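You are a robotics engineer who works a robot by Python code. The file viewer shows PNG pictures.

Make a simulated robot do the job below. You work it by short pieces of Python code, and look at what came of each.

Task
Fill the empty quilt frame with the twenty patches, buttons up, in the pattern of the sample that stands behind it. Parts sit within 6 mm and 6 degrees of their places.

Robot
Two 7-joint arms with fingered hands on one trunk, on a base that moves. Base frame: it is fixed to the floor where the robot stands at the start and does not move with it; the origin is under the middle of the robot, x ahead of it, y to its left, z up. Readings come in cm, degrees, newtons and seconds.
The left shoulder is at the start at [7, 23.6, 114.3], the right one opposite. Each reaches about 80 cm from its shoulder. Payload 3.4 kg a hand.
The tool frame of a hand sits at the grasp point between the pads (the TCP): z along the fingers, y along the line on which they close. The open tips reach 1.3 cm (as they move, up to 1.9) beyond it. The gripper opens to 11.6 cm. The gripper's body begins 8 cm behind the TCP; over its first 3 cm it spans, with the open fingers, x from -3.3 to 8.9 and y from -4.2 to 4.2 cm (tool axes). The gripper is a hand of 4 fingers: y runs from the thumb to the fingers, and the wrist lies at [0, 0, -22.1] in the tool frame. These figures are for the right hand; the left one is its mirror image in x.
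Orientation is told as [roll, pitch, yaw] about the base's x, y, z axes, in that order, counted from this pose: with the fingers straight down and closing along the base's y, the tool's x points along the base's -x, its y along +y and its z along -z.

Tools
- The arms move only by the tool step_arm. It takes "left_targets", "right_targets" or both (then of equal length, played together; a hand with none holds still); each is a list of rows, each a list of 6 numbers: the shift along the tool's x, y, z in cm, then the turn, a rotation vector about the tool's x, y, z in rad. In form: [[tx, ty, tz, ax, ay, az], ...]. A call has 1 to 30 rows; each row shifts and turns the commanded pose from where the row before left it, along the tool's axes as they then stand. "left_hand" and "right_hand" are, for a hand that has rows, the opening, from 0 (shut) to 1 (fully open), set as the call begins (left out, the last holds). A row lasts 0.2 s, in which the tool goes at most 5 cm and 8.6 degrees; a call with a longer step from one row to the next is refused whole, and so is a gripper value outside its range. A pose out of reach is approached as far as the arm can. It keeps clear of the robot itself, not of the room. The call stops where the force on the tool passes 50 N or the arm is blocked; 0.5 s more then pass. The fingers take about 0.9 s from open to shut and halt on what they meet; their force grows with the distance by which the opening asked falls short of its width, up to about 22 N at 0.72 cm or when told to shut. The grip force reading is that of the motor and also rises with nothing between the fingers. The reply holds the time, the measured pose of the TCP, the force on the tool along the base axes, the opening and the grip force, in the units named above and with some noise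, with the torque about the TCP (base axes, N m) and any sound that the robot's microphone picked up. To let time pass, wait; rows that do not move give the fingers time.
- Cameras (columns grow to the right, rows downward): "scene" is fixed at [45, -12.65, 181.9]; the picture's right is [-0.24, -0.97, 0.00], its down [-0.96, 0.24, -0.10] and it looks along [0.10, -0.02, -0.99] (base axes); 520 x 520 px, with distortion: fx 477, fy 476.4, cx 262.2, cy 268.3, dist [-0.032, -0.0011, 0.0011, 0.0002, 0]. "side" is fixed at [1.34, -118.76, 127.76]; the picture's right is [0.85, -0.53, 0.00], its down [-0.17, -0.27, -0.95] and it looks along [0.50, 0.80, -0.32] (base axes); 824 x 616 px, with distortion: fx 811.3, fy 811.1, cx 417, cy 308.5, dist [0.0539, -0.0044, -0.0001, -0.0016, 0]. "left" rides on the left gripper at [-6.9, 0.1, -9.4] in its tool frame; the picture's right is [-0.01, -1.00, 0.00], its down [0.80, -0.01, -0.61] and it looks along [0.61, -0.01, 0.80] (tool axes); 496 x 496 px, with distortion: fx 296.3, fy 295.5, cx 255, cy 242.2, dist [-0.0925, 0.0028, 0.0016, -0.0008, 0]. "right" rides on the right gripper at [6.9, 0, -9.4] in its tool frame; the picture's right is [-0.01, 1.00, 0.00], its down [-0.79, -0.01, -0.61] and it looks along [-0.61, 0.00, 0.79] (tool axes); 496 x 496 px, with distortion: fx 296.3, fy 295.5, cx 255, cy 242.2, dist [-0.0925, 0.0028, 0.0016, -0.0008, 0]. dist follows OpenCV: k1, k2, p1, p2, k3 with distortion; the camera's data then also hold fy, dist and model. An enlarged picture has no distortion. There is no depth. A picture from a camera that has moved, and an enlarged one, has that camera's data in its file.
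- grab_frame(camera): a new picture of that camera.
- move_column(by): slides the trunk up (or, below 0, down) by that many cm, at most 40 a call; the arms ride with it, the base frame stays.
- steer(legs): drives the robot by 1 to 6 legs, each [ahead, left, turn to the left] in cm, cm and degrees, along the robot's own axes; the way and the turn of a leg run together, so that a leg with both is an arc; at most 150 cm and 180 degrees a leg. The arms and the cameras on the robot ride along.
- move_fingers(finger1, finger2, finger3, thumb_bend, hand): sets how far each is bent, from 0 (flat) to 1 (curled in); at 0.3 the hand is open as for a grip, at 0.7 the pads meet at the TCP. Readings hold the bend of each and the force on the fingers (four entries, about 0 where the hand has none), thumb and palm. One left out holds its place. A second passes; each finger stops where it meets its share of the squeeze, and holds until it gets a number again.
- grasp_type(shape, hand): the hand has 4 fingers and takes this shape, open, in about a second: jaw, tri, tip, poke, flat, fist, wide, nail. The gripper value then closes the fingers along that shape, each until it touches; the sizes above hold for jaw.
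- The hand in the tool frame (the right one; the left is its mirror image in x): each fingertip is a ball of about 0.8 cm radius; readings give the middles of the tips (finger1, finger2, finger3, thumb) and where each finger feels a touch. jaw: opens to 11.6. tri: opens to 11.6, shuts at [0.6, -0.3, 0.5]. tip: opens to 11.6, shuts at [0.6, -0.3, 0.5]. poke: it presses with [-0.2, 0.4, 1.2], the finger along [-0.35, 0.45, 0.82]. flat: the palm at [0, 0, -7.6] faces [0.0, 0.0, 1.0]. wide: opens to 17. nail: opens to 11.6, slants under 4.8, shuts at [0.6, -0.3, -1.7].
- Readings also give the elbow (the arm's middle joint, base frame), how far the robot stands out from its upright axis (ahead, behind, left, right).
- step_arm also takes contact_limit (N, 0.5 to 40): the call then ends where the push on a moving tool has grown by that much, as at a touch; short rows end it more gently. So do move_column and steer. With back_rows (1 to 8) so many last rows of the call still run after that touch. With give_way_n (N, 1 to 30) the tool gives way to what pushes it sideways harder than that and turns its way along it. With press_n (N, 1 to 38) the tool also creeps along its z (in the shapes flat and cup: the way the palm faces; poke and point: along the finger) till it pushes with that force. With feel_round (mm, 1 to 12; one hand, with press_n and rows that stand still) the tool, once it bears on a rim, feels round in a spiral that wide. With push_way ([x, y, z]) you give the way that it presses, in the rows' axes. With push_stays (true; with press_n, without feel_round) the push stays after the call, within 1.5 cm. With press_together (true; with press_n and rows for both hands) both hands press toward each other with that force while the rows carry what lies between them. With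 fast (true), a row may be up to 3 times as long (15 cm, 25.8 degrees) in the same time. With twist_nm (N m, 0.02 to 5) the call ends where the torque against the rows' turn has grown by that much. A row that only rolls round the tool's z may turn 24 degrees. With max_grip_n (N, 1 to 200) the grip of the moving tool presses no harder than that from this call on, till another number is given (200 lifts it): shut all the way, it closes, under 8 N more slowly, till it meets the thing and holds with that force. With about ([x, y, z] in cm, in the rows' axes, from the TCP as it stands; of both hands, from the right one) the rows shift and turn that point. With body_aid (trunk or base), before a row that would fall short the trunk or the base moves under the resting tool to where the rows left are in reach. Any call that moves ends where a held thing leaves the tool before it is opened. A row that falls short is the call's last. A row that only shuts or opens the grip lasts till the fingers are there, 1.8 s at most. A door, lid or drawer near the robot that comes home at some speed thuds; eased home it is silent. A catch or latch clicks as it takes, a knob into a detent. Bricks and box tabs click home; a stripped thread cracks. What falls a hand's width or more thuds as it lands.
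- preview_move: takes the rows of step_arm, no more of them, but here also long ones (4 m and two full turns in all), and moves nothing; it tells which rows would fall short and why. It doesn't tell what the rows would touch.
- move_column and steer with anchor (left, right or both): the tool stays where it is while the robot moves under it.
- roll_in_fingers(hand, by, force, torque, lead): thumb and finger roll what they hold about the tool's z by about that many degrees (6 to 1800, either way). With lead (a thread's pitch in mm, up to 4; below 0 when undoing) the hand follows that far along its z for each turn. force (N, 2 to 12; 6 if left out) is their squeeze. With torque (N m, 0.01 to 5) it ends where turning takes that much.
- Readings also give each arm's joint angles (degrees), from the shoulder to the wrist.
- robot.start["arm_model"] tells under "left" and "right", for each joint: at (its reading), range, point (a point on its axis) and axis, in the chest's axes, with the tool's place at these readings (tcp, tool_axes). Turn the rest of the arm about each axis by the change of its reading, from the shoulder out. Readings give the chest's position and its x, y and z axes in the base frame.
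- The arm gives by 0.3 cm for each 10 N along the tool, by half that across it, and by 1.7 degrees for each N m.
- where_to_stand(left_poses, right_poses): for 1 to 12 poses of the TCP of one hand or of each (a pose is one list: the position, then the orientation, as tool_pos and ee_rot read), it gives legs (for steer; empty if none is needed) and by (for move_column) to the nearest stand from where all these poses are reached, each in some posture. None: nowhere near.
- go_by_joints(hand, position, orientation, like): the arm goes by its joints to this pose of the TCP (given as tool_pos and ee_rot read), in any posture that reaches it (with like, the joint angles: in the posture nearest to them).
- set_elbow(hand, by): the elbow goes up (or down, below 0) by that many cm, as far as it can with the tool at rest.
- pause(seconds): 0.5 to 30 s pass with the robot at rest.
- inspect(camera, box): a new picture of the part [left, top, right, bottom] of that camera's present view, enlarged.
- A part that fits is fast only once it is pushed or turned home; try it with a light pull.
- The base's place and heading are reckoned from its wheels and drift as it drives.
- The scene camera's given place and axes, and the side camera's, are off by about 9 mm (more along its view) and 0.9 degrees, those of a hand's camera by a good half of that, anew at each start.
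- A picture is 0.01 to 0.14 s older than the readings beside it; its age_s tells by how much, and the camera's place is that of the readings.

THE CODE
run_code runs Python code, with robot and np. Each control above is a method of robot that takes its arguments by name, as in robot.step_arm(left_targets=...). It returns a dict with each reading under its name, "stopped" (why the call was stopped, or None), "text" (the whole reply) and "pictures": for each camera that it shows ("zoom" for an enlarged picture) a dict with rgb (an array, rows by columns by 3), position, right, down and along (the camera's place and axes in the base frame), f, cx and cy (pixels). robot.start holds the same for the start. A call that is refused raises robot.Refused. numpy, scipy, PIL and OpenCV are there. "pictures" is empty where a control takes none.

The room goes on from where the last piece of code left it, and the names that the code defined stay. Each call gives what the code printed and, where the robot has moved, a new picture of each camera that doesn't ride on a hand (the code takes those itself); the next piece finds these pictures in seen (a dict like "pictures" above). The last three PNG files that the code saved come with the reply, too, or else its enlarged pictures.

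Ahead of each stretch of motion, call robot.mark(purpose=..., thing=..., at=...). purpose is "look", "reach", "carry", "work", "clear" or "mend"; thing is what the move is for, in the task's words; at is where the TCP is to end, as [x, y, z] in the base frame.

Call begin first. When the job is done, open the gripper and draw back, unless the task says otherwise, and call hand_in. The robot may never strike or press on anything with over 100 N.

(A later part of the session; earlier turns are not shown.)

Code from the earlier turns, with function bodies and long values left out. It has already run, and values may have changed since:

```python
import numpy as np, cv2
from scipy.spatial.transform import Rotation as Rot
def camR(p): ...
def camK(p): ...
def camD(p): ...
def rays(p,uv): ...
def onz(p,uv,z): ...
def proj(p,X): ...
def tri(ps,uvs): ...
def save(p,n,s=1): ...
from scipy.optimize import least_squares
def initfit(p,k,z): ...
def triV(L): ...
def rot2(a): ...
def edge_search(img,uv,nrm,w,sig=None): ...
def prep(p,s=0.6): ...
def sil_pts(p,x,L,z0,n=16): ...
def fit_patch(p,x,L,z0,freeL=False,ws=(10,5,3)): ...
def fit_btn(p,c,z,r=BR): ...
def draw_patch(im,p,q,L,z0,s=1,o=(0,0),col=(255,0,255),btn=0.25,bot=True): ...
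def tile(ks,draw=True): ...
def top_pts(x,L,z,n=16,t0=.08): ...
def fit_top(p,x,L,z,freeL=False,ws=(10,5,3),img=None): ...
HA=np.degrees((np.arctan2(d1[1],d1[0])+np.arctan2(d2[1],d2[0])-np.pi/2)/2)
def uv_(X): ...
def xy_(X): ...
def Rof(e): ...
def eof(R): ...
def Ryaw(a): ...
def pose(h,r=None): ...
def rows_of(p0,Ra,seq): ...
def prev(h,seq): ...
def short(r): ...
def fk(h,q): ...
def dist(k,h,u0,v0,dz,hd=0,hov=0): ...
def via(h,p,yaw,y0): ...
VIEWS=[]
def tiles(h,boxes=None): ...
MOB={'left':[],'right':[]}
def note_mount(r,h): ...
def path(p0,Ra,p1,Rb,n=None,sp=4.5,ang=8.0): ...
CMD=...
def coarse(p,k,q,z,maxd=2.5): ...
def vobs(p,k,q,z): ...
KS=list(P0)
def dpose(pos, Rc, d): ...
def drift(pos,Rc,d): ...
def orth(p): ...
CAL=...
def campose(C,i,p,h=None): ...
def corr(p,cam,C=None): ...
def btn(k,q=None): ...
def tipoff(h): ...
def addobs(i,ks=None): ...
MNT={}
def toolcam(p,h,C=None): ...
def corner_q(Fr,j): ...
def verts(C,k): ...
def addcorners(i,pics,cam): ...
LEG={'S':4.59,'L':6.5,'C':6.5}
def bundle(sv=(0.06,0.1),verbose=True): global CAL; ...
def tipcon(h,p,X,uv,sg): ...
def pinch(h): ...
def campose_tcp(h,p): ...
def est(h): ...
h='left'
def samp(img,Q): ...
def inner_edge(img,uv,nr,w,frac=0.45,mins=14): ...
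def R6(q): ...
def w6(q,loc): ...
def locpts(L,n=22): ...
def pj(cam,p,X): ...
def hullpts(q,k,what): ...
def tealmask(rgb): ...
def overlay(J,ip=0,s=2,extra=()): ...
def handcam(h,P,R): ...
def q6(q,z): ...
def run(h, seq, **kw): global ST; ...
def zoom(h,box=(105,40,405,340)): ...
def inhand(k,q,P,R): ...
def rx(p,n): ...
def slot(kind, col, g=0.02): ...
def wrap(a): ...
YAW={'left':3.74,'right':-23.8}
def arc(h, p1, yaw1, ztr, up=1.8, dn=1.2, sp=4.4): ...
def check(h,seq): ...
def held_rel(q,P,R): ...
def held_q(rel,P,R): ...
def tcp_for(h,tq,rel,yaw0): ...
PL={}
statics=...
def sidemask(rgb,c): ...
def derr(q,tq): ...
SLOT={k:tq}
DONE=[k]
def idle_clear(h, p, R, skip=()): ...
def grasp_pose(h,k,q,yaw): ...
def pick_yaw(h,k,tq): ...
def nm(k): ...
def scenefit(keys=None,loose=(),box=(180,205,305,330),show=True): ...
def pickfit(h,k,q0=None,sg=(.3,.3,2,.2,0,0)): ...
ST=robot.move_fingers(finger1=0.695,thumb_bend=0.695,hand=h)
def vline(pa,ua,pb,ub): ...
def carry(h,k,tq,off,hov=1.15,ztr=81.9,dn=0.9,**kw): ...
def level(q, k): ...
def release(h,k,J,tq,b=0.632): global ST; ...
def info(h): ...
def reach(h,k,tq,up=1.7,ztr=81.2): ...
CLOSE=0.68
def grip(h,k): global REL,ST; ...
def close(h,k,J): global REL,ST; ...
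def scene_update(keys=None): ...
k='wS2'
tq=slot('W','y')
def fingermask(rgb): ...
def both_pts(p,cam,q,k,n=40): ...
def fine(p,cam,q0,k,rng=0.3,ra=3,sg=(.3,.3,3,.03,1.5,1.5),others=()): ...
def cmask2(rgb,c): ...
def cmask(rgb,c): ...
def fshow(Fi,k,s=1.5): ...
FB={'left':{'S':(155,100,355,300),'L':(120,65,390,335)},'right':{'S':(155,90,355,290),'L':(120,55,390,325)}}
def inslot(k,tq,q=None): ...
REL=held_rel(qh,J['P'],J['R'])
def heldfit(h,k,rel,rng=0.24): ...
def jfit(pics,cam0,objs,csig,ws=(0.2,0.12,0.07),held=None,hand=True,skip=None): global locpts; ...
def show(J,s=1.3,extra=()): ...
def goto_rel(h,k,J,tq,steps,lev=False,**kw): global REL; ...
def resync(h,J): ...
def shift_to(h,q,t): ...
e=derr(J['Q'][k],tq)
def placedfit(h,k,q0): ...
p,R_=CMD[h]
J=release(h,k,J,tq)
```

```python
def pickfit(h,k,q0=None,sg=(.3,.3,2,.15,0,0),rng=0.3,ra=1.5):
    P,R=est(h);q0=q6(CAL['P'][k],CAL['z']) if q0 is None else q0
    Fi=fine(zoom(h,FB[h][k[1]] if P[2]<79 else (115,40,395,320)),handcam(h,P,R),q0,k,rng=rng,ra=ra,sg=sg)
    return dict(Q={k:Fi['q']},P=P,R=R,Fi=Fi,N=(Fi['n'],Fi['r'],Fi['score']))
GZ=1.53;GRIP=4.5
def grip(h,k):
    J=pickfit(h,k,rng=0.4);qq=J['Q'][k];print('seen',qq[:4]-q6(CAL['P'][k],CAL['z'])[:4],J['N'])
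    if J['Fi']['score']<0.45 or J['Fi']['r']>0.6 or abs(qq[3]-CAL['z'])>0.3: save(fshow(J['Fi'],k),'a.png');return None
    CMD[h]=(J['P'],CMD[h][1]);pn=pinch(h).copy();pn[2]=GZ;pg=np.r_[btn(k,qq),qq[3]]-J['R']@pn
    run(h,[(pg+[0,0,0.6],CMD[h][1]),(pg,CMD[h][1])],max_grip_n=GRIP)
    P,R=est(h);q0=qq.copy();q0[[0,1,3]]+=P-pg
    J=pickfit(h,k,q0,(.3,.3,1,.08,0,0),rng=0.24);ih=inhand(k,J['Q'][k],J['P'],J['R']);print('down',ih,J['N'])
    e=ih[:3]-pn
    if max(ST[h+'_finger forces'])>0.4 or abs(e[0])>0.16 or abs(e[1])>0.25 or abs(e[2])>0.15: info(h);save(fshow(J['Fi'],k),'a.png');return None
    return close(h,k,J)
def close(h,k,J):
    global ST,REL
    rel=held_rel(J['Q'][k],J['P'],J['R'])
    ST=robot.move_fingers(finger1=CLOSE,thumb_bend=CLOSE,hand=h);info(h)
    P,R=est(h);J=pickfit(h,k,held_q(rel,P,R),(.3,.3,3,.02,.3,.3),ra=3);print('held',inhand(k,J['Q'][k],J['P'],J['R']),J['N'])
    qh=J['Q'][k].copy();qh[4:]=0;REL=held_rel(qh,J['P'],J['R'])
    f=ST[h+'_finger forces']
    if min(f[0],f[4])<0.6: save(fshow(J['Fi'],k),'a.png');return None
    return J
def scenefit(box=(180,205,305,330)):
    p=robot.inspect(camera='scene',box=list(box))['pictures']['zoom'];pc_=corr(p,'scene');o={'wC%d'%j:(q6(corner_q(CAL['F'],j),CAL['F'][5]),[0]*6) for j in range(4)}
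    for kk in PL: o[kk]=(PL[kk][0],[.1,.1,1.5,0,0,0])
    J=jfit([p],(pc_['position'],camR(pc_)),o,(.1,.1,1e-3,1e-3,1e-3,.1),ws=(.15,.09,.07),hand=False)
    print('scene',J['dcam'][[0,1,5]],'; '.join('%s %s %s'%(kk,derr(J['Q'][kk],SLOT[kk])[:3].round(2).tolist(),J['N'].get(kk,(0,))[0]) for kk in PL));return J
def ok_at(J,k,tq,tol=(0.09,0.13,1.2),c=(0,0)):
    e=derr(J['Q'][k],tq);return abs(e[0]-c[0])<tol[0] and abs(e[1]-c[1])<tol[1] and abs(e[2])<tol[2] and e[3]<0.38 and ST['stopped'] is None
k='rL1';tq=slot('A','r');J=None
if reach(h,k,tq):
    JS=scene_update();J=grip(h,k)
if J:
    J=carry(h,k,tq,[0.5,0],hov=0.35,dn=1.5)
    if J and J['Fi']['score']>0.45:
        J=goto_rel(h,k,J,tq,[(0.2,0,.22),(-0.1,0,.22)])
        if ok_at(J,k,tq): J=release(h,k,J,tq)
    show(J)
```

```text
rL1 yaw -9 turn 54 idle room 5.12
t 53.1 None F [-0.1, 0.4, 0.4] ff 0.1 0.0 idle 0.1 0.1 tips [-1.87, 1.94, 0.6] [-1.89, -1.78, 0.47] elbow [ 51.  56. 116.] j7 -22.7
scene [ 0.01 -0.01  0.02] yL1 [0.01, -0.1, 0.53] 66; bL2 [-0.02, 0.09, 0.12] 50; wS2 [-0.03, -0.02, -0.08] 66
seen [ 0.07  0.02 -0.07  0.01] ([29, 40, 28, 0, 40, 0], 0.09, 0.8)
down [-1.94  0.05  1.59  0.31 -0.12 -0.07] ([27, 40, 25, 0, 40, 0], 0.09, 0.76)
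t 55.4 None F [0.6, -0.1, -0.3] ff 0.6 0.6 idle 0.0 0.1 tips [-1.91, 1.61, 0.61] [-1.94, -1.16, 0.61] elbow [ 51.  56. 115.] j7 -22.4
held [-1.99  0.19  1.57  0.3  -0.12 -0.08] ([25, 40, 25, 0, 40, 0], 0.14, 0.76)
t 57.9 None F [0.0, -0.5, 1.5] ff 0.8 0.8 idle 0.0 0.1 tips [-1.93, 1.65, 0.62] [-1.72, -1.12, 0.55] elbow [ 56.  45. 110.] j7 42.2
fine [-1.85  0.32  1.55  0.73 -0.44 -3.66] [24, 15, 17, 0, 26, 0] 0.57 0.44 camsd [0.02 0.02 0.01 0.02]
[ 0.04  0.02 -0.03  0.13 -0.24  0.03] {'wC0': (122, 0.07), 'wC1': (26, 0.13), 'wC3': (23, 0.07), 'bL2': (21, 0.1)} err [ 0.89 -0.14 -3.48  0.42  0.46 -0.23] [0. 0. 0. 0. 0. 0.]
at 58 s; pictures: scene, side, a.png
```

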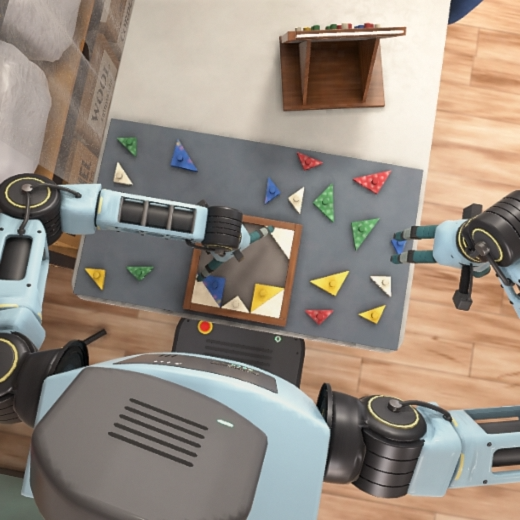

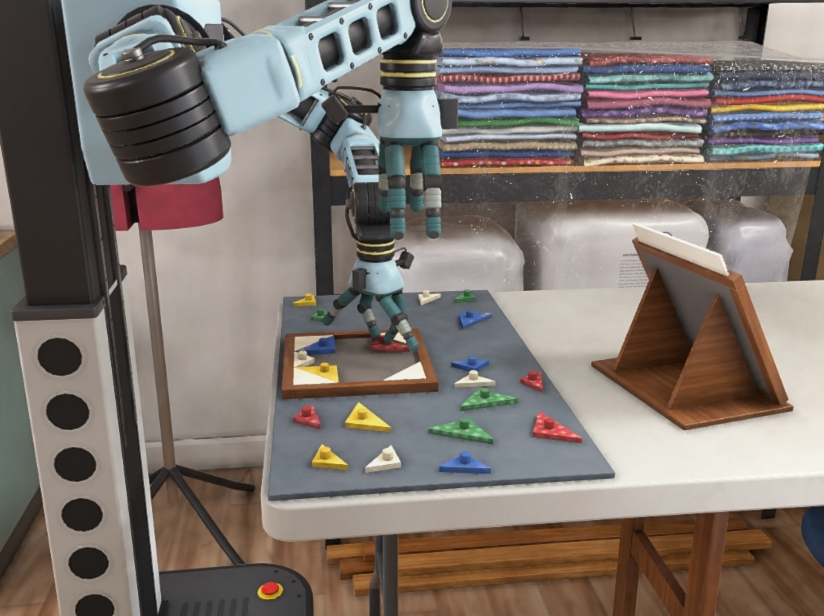

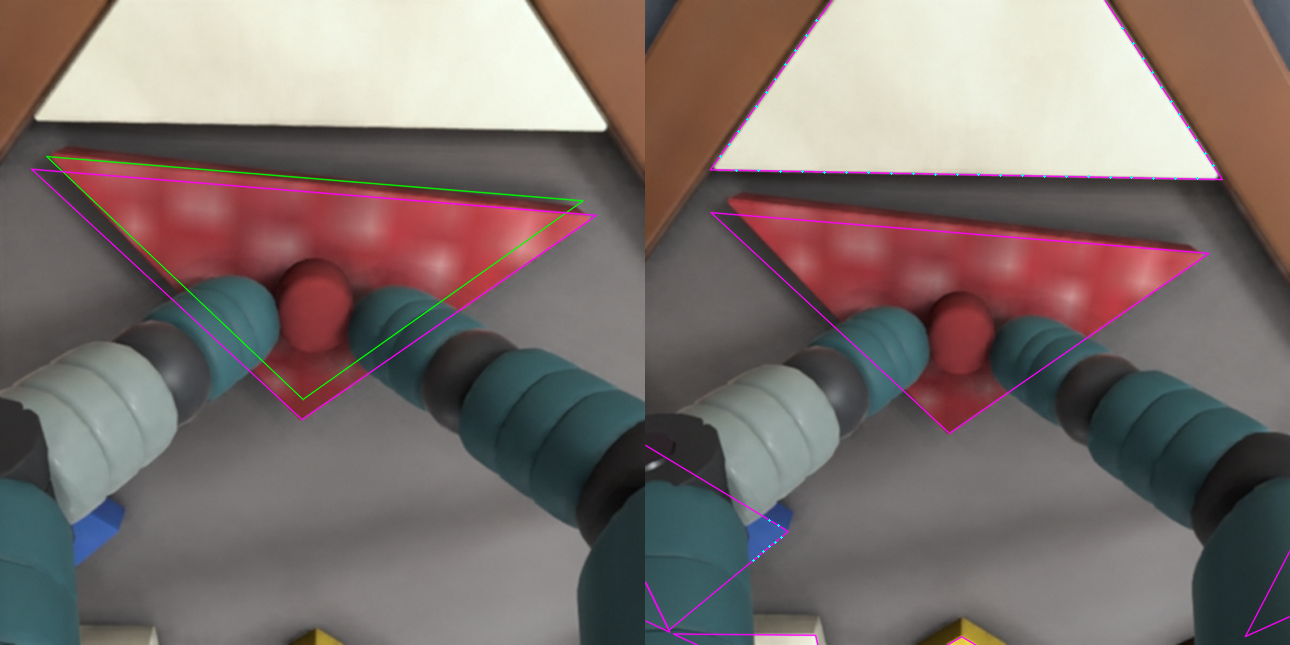

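```python
def tipped(q,k,pitch,roll=0,dz=0):
    c=w6(q,np.array([[0.0572*LEG[k[1]],0,1.0]]))[0];Rm=R6(q)@Rot.from_euler('xy',[roll,pitch],degrees=True).as_matrix();o=c-Rm@[0.0572*LEG[k[1]],0,1.0]
    e=Rot.from_matrix(Rm).as_euler('zxy',degrees=True);return np.array([o[0],o[1],e[0],o[2]+dz,e[1],e[2]])
P,R=J['P'],J['R'];pz=J['Fi']['p'];cam=handcam(h,P,R);res_=[]
for pit,dz in[(0,0),(-6,0),(-12,0),(-18,0),(0,-.3),(-6,-.2),(8,0)]:
    q0=tipped(held_q(REL,P,R),k,pit,0,dz);q0[2]-=4
    Fi=fine(pz,cam,q0,k,rng=0.3,ra=3,sg=(.3,.3,3,.15,4,4));res_.append(Fi);print(pit,dz,derr(Fi['q'],tq),Fi['n'],Fi['r'],Fi['score'])
Fi=max(res_,key=lambda f:f['score'])
sz=robot.inspect(camera='side',box=[350,315,440,375])['pictures']['zoom']['rgb']
save(np.hstack([fshow(Fi,k,613/496)[:613],sz]),'a.png')
```

```text
0 0 [ 0.86 -0.08 -5.32  0.23  0.85 -5.77] [25, 40, 26, 0, 40, 0] 0.07 0.53
-6 0 [ 0.86 -0.08 -5.29  0.23  0.98 -5.84] [25, 40, 26, 0, 40, 0] 0.06 0.73
-12 0 [ 0.86 -0.08 -5.28  0.23  1.05 -5.9 ] [25, 40, 26, 0, 40, 0] 0.07 0.64
-18 0 [ 0.86 -0.08 -5.26  0.23  1.11 -5.96] [25, 40, 26, 0, 40, 0] 0.07 0.6
0 -0.3 [ 0.86 -0.08 -5.3   0.23  0.96 -5.81] [25, 40, 26, 0, 40, 0] 0.06 0.59
-6 -0.2 [ 0.86 -0.08 -5.28  0.23  1.02 -5.86] [25, 40, 26, 0, 40, 0] 0.07 0.76
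8 0 [ 0.73  0.01 -5.79  0.35  0.22  5.99] [10, 40, 12, 0, 5, 0] 0.31 0.42
at 58 s; pictures: a.png
```

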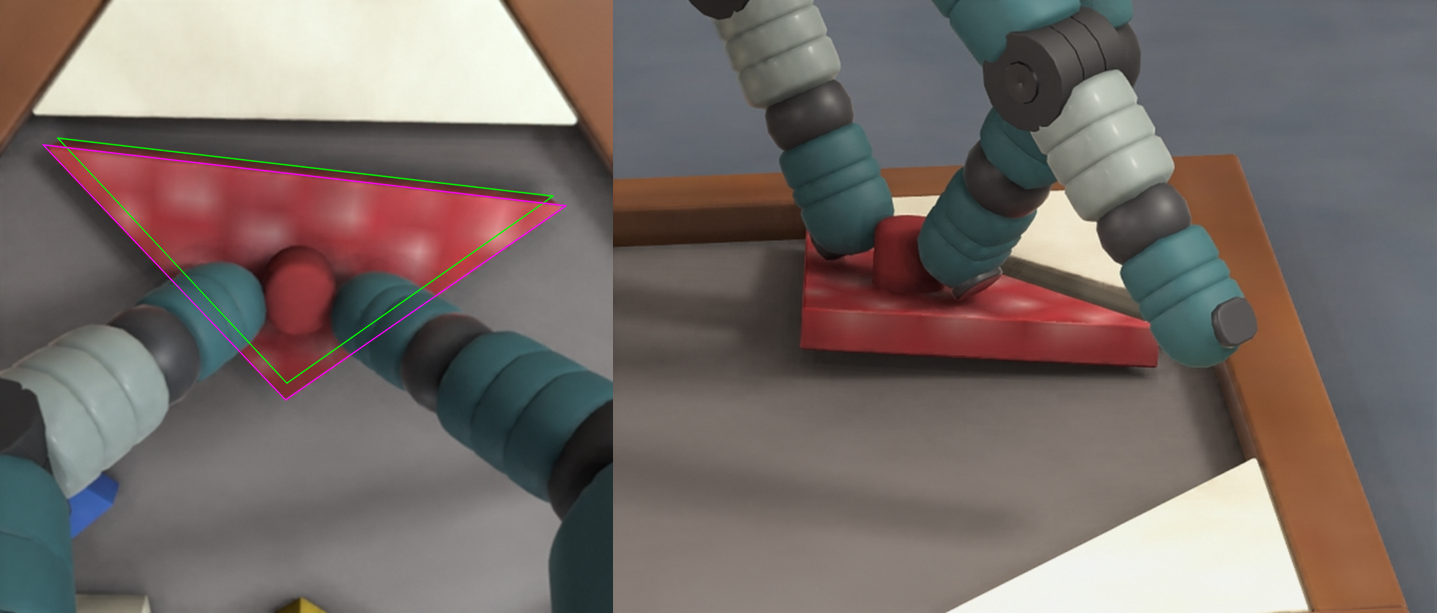

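```python
CLOSE=0.69;GRIP=6
J['rel']=held_rel(Fi['q'],P,R);J['Q'][k]=Fi['q']
def heldfit(h,k,rel,rng=0.24):
    P,R=est(h);pics=[zoom(h),zoom(h,(0,0,300,300)),zoom(h,(196,0,496,300))];pz=zoom(h,FB[h][k[1]]);cam=handcam(h,P,R);q0=held_q(rel,P,R)
    hyp=abs(wrap(q0[2]-YAW[h]))>90 if h=='left' else abs(wrap(q0[2]-YAW[h]))<90
    sg=(.3,.3,3,.08,3,3) if hyp else (.3,.3,3,.03,1.5,1.5)
    Fi=fine(pz,cam,q0,k,rng=rng,sg=sg)
    if Fi['r']>0.3 or Fi['score']<0.55:
        alt=[Fi]+[fine(pz,cam,tipped(q0,k,pt)+[0,0,da,0,0,0],k,rng=0.3,sg=(.3,.3,3,.08,3,3)) for pt,da in[(-5,0),(5,0),(0,5),(0,-5)]];Fi=max(alt,key=lambda f:f['score']-0.2*f['r'])
    rel2=held_rel(Fi['q'],P,R);P2,R2=P,R
    for ws in((.3,.2),(.12,.07)):
        o=statics();o[k]=(held_q(rel2,P2,R2),[0]*6)
        J=jfit(pics,handcam(h,P2,R2),o,(.2,.2,.12,.12,.12,.35),ws=ws,held=k,skip=k)
        Rw=Rot.from_rotvec(np.radians(J['dcam'][3:])).as_matrix();c0=handcam(h,P2,R2)[0];P2=c0+J['dcam'][:3]+Rw@(P2-c0);R2=Rw@R2
    J['Q'][k]=held_q(rel2,P2,R2);J['P'],J['R']=P2,R2;J['d']=np.r_[P2-P,np.degrees(Rot.from_matrix(R2@R.T).as_rotvec())];J['Fi']=Fi;J['rel']=rel2
    print('fine',inhand(k,Fi['q'],P,R),Fi['n'],Fi['r'],Fi['score'])
    return J
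robot.mark(purpose='mend',thing=nm(k),at=CMD[h][0].tolist())
J=goto_rel(h,k,J,tq,[(0.5,0,.12),(0.2,0,.1),(-0.1,0,.1)],lev=True)
if ok_at(J,k,tq): J=release(h,k,J,tq)
show(J)
```

```text
t 59.0 None F [-0.9, -0.6, -0.6] ff 0.8 1.1 idle 0.0 0.1 tips [-1.93, 1.65, 0.62] [-1.72, -1.12, 0.55] elbow [ 56.  45. 110.] j7 45.3
fine [-1.92  0.3   1.66  1.23 -4.27 -5.13] [25, 40, 26, 0, 3, 0] 0.07 0.59
[ 0.03  0.06 -0.06 -0.01 -0.03 -0.06] {'wC0': (84, 0.08), 'wC1': (33, 0.13), 'bL2': (11, 0.31)} err [-0.05 -0.02  0.28  0.11  1.14 -4.28]
t 60.3 None F [-0.4, 0.2, 0.1] ff 0.2 0.0 idle 0.1 0.0 tips [-1.9, 1.77, 0.5] [-1.72, -1.85, 0.5] elbow [ 56.  45. 110.] j7 45.2
icp [-0.   -0.   -0.04] [4, 40, 19, 0, 1, 0] 0.09
[-0.01  0.06 -0.01 -0.07 -0.21 -0.03] {'wC0': (142, 0.12), 'wC1': (30, 0.11), 'bL2': (9, 0.14), 'rL1': (86, 0.14)} placed [-0.02 -0.02 -0.02]
at 60 s; pictures: scene, side, a.png
```

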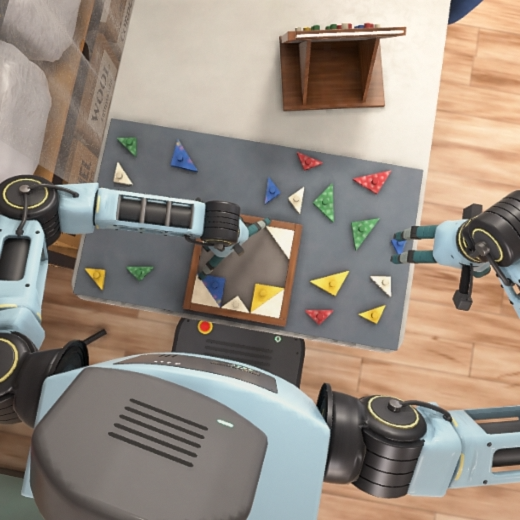

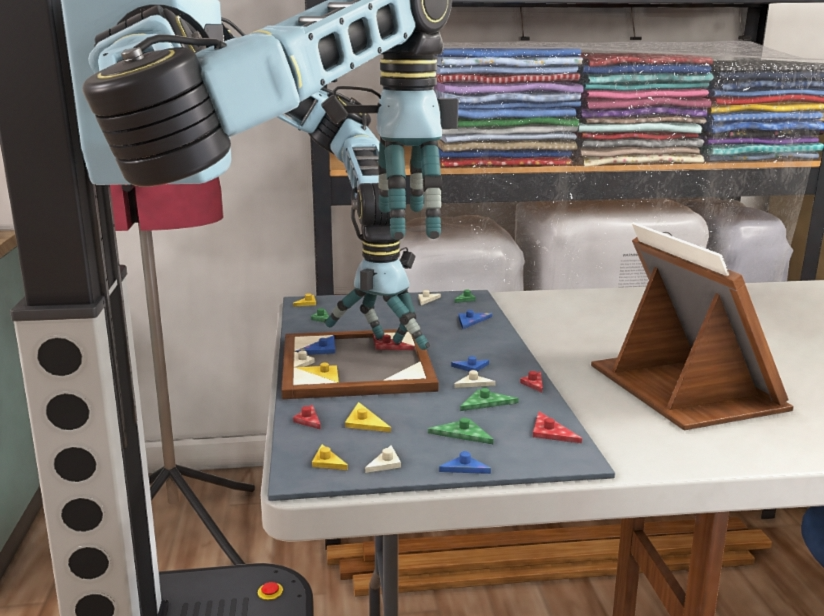

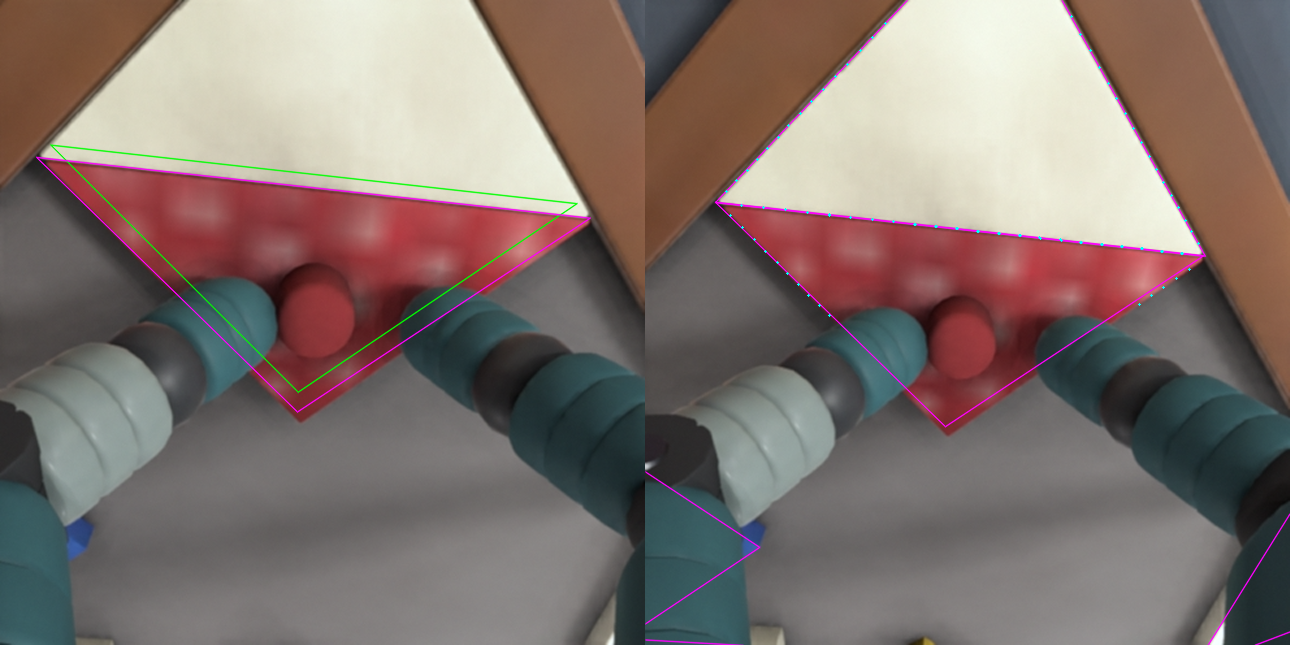

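```python
DONE.pop();PL.pop(k)
_release=release
def release(h,k,J,tq,b=0.615): return _release(h,k,J,tq,b)
J=release(h,k,J,tq);show(J,1.0)
```

```text
t 61.3 None F [-0.3, -0.3, -0.7] ff 0.0 0.0 idle 0.0 0.0 tips [-1.89, 1.94, 0.51] [-1.78, -2.08, 0.36] elbow [ 56.  45. 110.] j7 45.2
icp [-0.05 -0.01  0.04] [28, 34, 27, 0, 1, 0] 1.02
[ 0.01  0.06 -0.02 -0.08 -0.15 -0.04] {'wC0': (142, 0.08), 'wC1': (28, 0.16), 'wC3': (3, 0.42), 'bL2': (17, 0.12), 'rL1': (127, 0.33)} placed [-0.    0.06 -0.17]
at 61 s; pictures: scene, side, a.png
```

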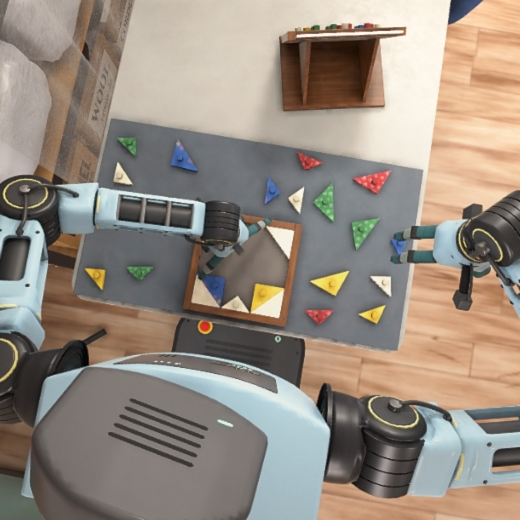

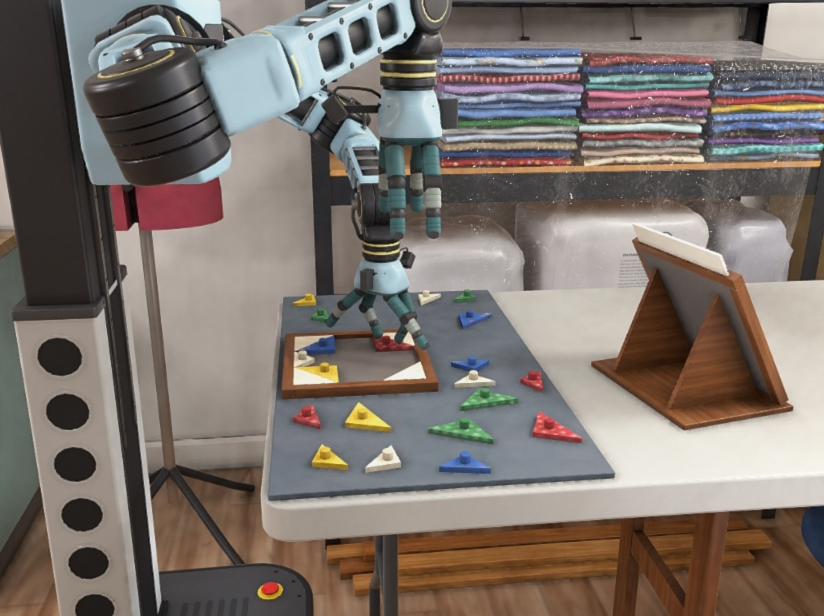

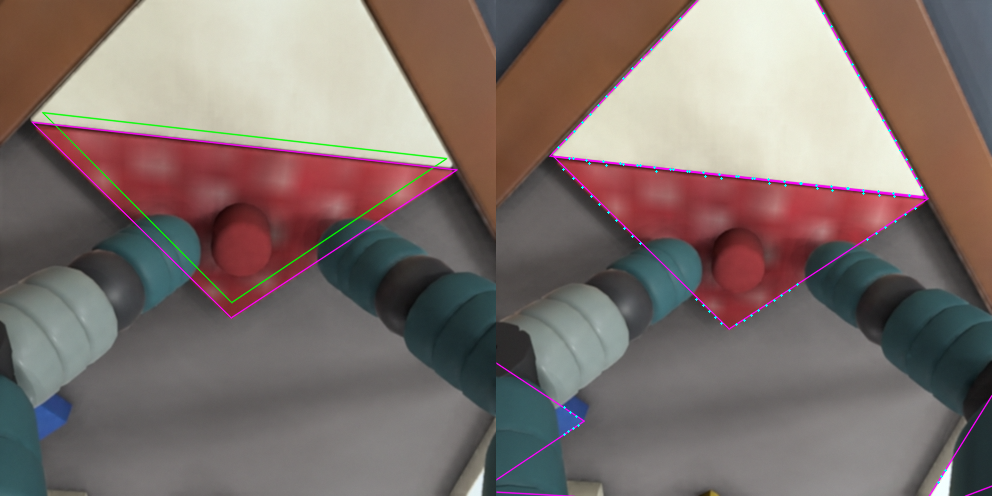

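```python
def run2(sl,sr,go=True,**kw):
    global ST
    n=max(len(sl),len(sr));sl=sl+[sl[-1]]*(n-len(sl));sr=sr+[sr[-1]]*(n-len(sr))
    a=dict(left_targets=rows_of(*CMD['left'],sl),right_targets=rows_of(*CMD['right'],sr));r=robot.preview_move(**a)
    if 'every row is in reach' not in r['text']: print('PREVIEW',short(r));return False
    ST=robot.step_arm(**a,**kw);CMD['left'],CMD['right']=sl[-1],sr[-1];return ST['stopped'] is None
def pre(h,k,tq,hgt=1.7):
    y,dy=pick_yaw(h,k,tq);pg,Rg=grasp_pose(h,k,q6(CAL['P'][k],CAL['z']),y);print(h,k,'yaw',round(y-HA),'turn',round(dy),'idle room',idle_clear(h,pg,Rg,[k]));return pg,y
for _ in range(1): note_mount(dict(ST,pictures=robot.grab_frame(camera='right')['pictures']),'right')
h='right';k='gL1';tq=slot('A','g');pg,y=pre(h,k,tq)
robot.mark(purpose='reach',thing=nm(k),at=pg.tolist())
ST=robot.move_fingers(finger1=0.615,thumb_bend=0.615,finger2=0.0,finger3=0.0,hand='right')
note_mount(dict(ST,pictures=robot.grab_frame(camera='right')['pictures']),'right');print(np.array([m[0] for m in MOB['right']]))
MNT['right']=(np.array([6.93,-0.05,-9.45]),Rot.from_matrix([m[1] for m in MOB['right']]).mean().as_matrix())
CMD['right']=est('right');YAW['right']=eof(CMD['right'][1])[2]
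pl,yl=pre('left','wS1',slot('W','r'))
sl=arc('left',pl+[0,0,1.7],yl,81.2,up=1.7,dn=0)
w=pg+(CMD[h][0]-pg)*0.27;sr=path(*CMD[h],w,Ryaw(y),ang=8.2)
if run2(sl,sr):
    YAW['left'],YAW['right']=yl,y;info('left');info('right')
    V=tiles('right');print(addobs(len(VIEWS)-1,[a for a in KS if a not in DONE]),addcorners(len(VIEWS)-1,V['z'],'right'))
    JS=scene_update();T=np.array(ST['right_fingertips']);pz=zoom(h,(155,90,355,290));p=toolcam(pz,h);im=pz['rgb'].copy()
    for t in T[[0,3]]:
        d=t-p['position'];d/=np.linalg.norm(d);a=np.cross(d,[1,0,0]);a/=np.linalg.norm(a);b=np.cross(d,a);th=np.linspace(0,6.283,40)
        uv=proj(p,t+0.8*(np.outer(np.cos(th),a)+np.outer(np.sin(th),b)));cv2.polylines(im,[np.round(uv*16).astype(np.int32)],True,(255,0,255),1,cv2.LINE_AA,4)
    print(proj(p,T[[0,3]])*2);save(im,'a.png',2)
```

```text
right gL1 yaw 100 turn 34 idle room 0.66
[[ 6.98 -0.1  -9.65]
 [ 6.93 -0.1  -9.44]
 [ 6.94 -0.1  -9.64]
 [ 6.79 -0.05 -9.5 ]]
left wS1 yaw -46 turn 46 idle room 9
t 67.8 None F [0.4, 0.4, -0.1] ff 0.1 0.1 idle 0.0 0.1 tips [-1.88, 2.2, 0.43] [-1.78, -2.08, 0.36] elbow [ 48.  59. 118.] j7 -99.3
t 67.8 None F [0.3, 0.3, 0.2] ff 0.1 0.0 idle 0.0 0.0 tips [1.91, 2.16, 0.44] [1.89, -2.12, 0.58] elbow [ 49. -28. 109.] j7 40.4
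[('bS1', [-0.26, -0.16], 0.11), ('wS3', [-0.27, -0.17], 0.5)] []
scene [ 0.01 -0.01  0.02] yL1 [0.01, -0.1, 0.51] 66; bL2 [-0.02, 0.09, 0.12] 50; wS2 [-0.03, -0.03, -0.09] 66; rL1 [-0.0, 0.07, -0.04] 66
[[751.62 497.09]
 [243.26 497.17]]
at 68 s; pictures: scene, side, a.png
```

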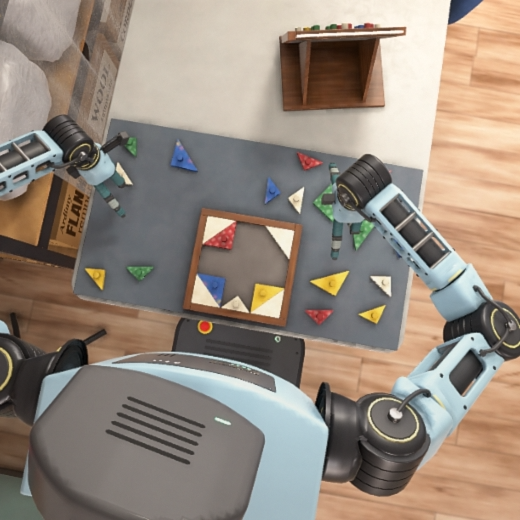

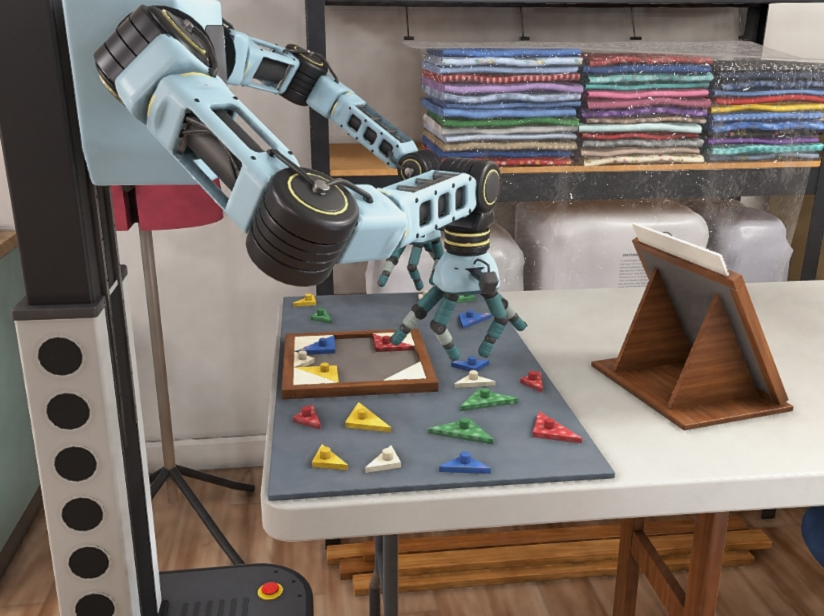

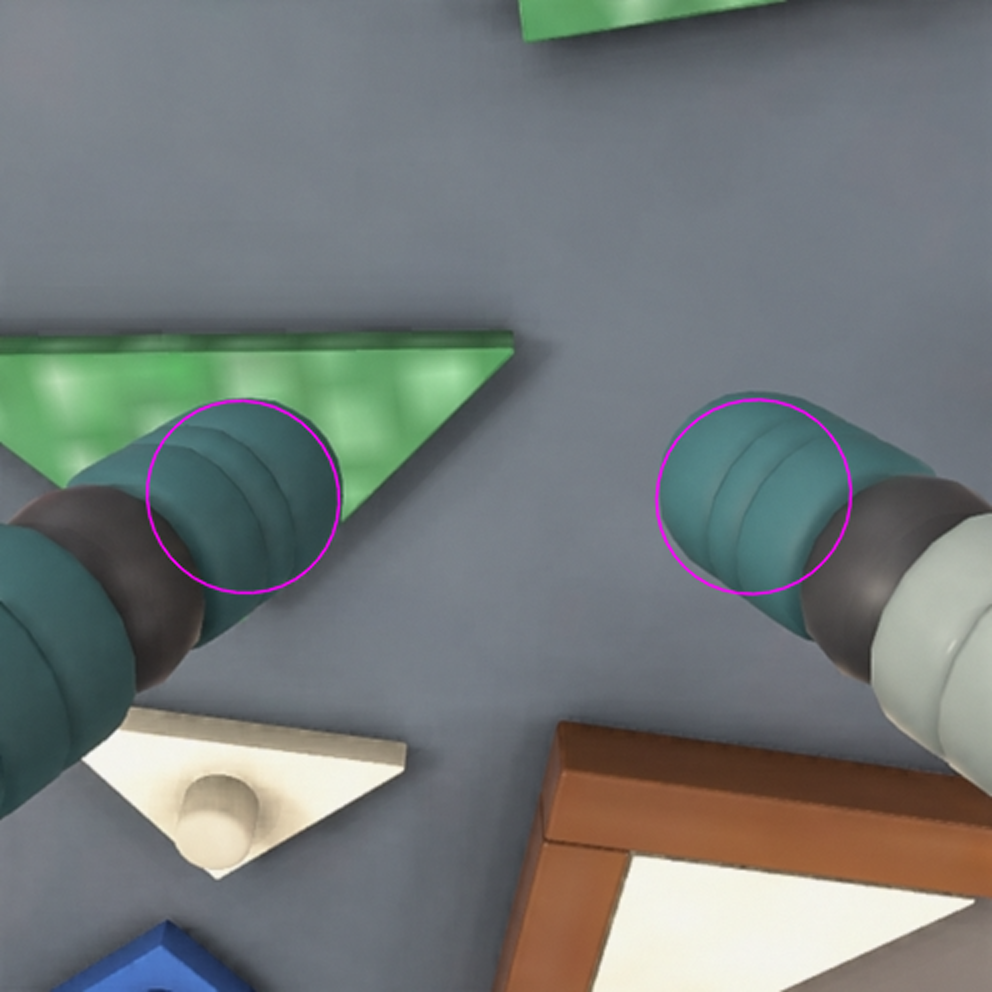

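```python
RT=[tipcon('right',pz,(T[0]+T[3])/2,np.array([500,490])/2-.25,(.04,.07))]
RV=[]
def rview(ks):
    P,R=est('right');pics=[zoom('right'),zoom('right',(0,0,300,300)),zoom('right',(196,0,496,300))]
    o={a:(q6(CAL['P'][a],CAL['z']),[0]*6) for a in ks};o.update({a:v for a,v in statics().items() if a[1]=='C'})
    J=jfit(pics,handcam('right',P,R),o,(.3,.3,.3,.3,.3,.4),ws=(.4,.25,.12,.07));RV.append((P,R,J['cam'],J['sdcam']));print(J['dcam'],J['sdcam'],J['N'])
def rcal():
    def res(d):
        C=dict(CAL,right=d);out=[d/.4,RT[0](C)]
        for P,R,cam,sd in RV:
            c=dpose(P+R@MNT['right'][0],(R@MNT['right'][1]).T,d);out+=[(c[0]-cam[0])/np.hypot(sd[:3],.07),np.degrees(Rot.from_matrix(c[1].T@cam[1]).as_rotvec())/np.hypot(sd[3:],.12)]
        out.append((d-D_R0)/[.25,.25,.2,.2,.2,.17]);return np.concatenate(out)
    s=least_squares(res,CAL['right']);CAL['right']=s.x;print('right',s.x,'res',s.fun[6:-6].round(1))
D_R0=CAL['right'].copy()
rest=[a for a in KS if a not in DONE];rview(rest);rcal()
CMD[h]=(est(h)[0],CMD[h][1]);run(h,path(*CMD[h],pg+[0,0,1.7],Ryaw(y),sp=3));info(h);print(est(h)[0]-pg)
rview(rest);rcal()
J=pickfit(h,k,rng=0.4);print(J['Q'][k][:4]-q6(CAL['P'][k],CAL['z'])[:4],J['N']);save(fshow(J['Fi'],k,1.2),'a.png')
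```

```text
[ 0.18  0.21  0.14 -0.23  0.12 -0.04] [0.01 0.01 0.01 0.03 0.02 0.02] {'rS1': (27, 0.15), 'bS1': (88, 0.07), 'wS3': (115, 0.12), 'wS4': (17, 0.22), 'rS2': (34, 0.27), 'gL1': (113, 0.1), 'rL2': (42, 0.16), 'gL2': (143, 0.13), 'yL2': (59, 0.14), 'wC2': (3, 0.47), 'wC3': (133, 0.23)}
right [ 0.    0.35 -0.88  0.33  0.1   0.23] res [ 0.5 -1.2 -1.2 -0.9 -1.   0.4 -0.2  0.3]
t 68.9 None F [-0.3, 0.4, -0.2] ff 0.0 0.0 idle 0.0 0.1 tips [1.91, 2.16, 0.44] [1.89, -2.12, 0.58] elbow [ 52. -22. 106.] j7 37.5
[-0.07 -0.05  1.84]
[ 0.13  0.04  0.08 -0.16  0.04 -0.01] [0.02 0.01 0.01 0.05 0.07 0.02] {'rS1': (32, 0.34), 'bS1': (51, 0.11), 'wS3': (154, 0.11), 'gL1': (142, 0.15), 'rL2': (3, 0.17), 'gL2': (21, 0.28), 'wC3': (36, 0.63)}
right [-0.02  0.39 -0.89  0.39  0.12  0.23] res [ 1.  -1.5 -0.8 -0.6 -0.5 -0.1  0.1  0.3 -1.4 -0.4 -0.6  0.7 -0.1  0.1]
[-0.09  0.01  0.03 -0.06] ([32, 40, 32, 0, 38, 0], 0.14, 0.77)
at 69 s; pictures: scene, side, a.png
```

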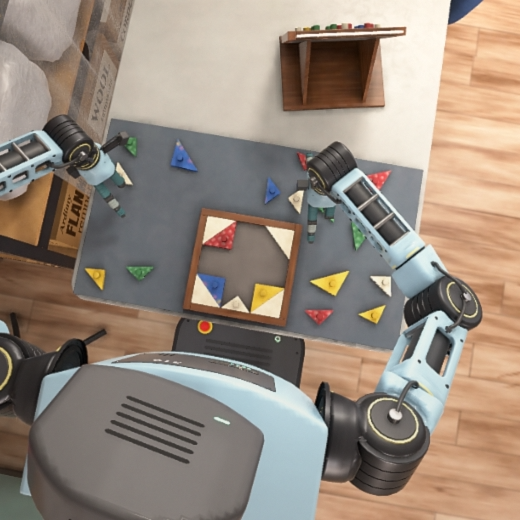

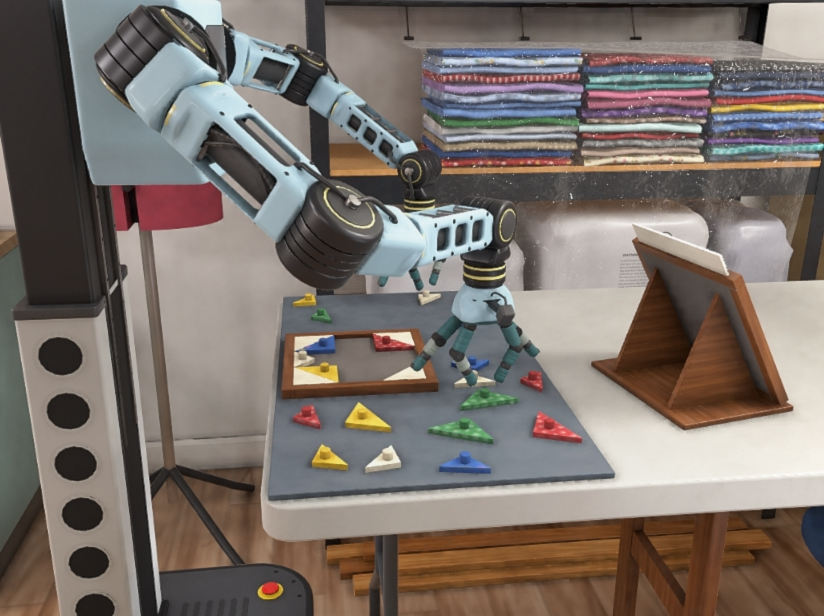

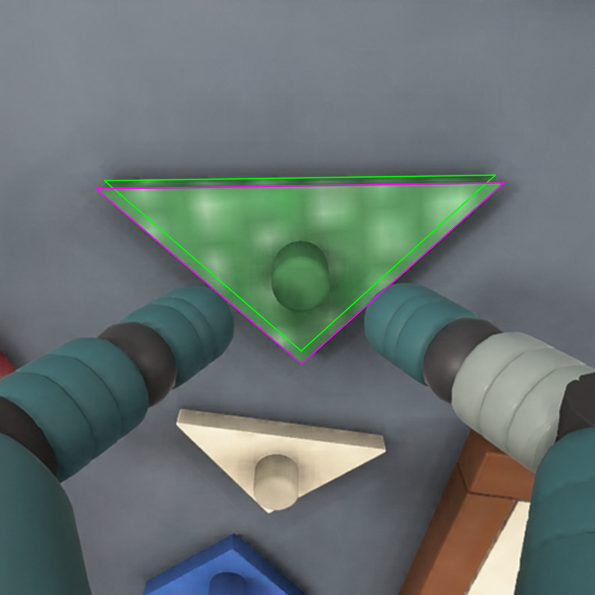

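```python
def touch(): print([l for l in ST['text'].split('\n') if 'touch' in l])
GRIP=6;J=grip(h,k);touch()
if J:
    J=carry(h,k,tq,[0.5,0],hov=0.4,dn=1.5);touch()
    if J and J['Fi']['score']>0.5:
        J=goto_rel(h,k,J,tq,[(0.2,0,.22),(-0.1,0,.22)])
        if ok_at(J,k,tq): J=release(h,k,J,tq)
    show(J,1.1)
```

```text
seen [-0.09  0.01  0.03 -0.06] ([32, 40, 32, 0, 38, 0], 0.14, 0.78)
down [ 1.83  0.06  1.5   0.18 -0.03  0.16] ([27, 40, 26, 0, 28, 0], 0.13, 0.73)
t 71.0 None F [1.4, -0.5, 2.0] ff 2.1 2.6 idle 0.0 0.1 tips [1.94, 1.84, 0.61] [1.9, -1.23, 0.53] elbow [ 52. -21. 106.] j7 36.7
held [1.87 0.1  1.53 0.17 0.19 0.15] ([25, 40, 24, 0, 26, 0], 0.22, 0.75)
['right_touch: [[2.01, 1.95, 1.49], -, -, [2.05, -0.58, 0.58]]']
t 73.1 None F [-0.4, 0.8, 0.7] ff 1.6 1.8 idle 0.1 0.0 tips [1.86, 1.89, 0.65] [1.91, -0.62, 0.32] elbow [ 51. -19. 104.] j7 31.3
fine [ 2.05  0.49  1.62 -4.2  -0.06 -1.93] [26, 40, 24, 0, 33, 0] 0.25 0.56
[ 0.11 -0.03 -0.06 -0.02  0.12 -0.03] {'wC0': (21, 0.25), 'wC2': (19, 0.21), 'wC3': (100, 0.09), 'yL1': (26, 0.06), 'bL2': (4, 0.3), 'wS2': (14, 0.05), 'rL1': (24, 0.39)} err [ 0.26  0.42 -2.26  0.34 -3.84  0.15] [0. 0. 0. 0. 0. 0.]
['right_touch: [[2.13, 1.41, 0.64], -, -, [2.15, 0.01, 0.41]]']
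t 74.6 None F [0.0, 2.6, 1.7] ff 2.3 2.6 idle 0.0 0.1 tips [1.92, 1.92, 0.76] [1.81, -0.77, 0.29] elbow [ 51. -20. 104.] j7 28.7
fine [ 2.02  0.5   1.57 -0.7  -0.72 -0.83] [25, 31, 24, 0, 12, 0] 0.16 0.61
[ 0.1  -0.05 -0.07 -0.05  0.13 -0.04] {'wC0': (21, 0.24), 'wC2': (16, 0.26), 'wC3': (87, 0.09), 'yL1': (19, 0.13), 'wS2': (10, 0.02), 'rL1': (26, 0.27)} err [-0.03 -0.06  1.09  0.26 -0.82 -0.82]
t 75.8 None F [-0.5, -0.1, 0.5] ff 0.0 0.0 idle 0.0 0.1 tips [1.99, 2.08, 0.47] [1.78, -1.98, 0.43] elbow [ 51. -20. 104.] j7 28.6
icp [-0.01  0.02  0.29] [26, 40, 29, 0, 0, 0] 0.62
[ 0.15  0.06 -0.09 -0.05 -0.04 -0.09] {'wC0': (15, 0.21), 'wC2': (9, 0.32), 'wC3': (143, 0.11), 'yL1': (25, 0.04), 'rL1': (34, 0.11), 'gL1': (131, 0.45)} placed [-0.01 -0.02  0.06]
at 76 s; pictures: scene, side, a.png
```

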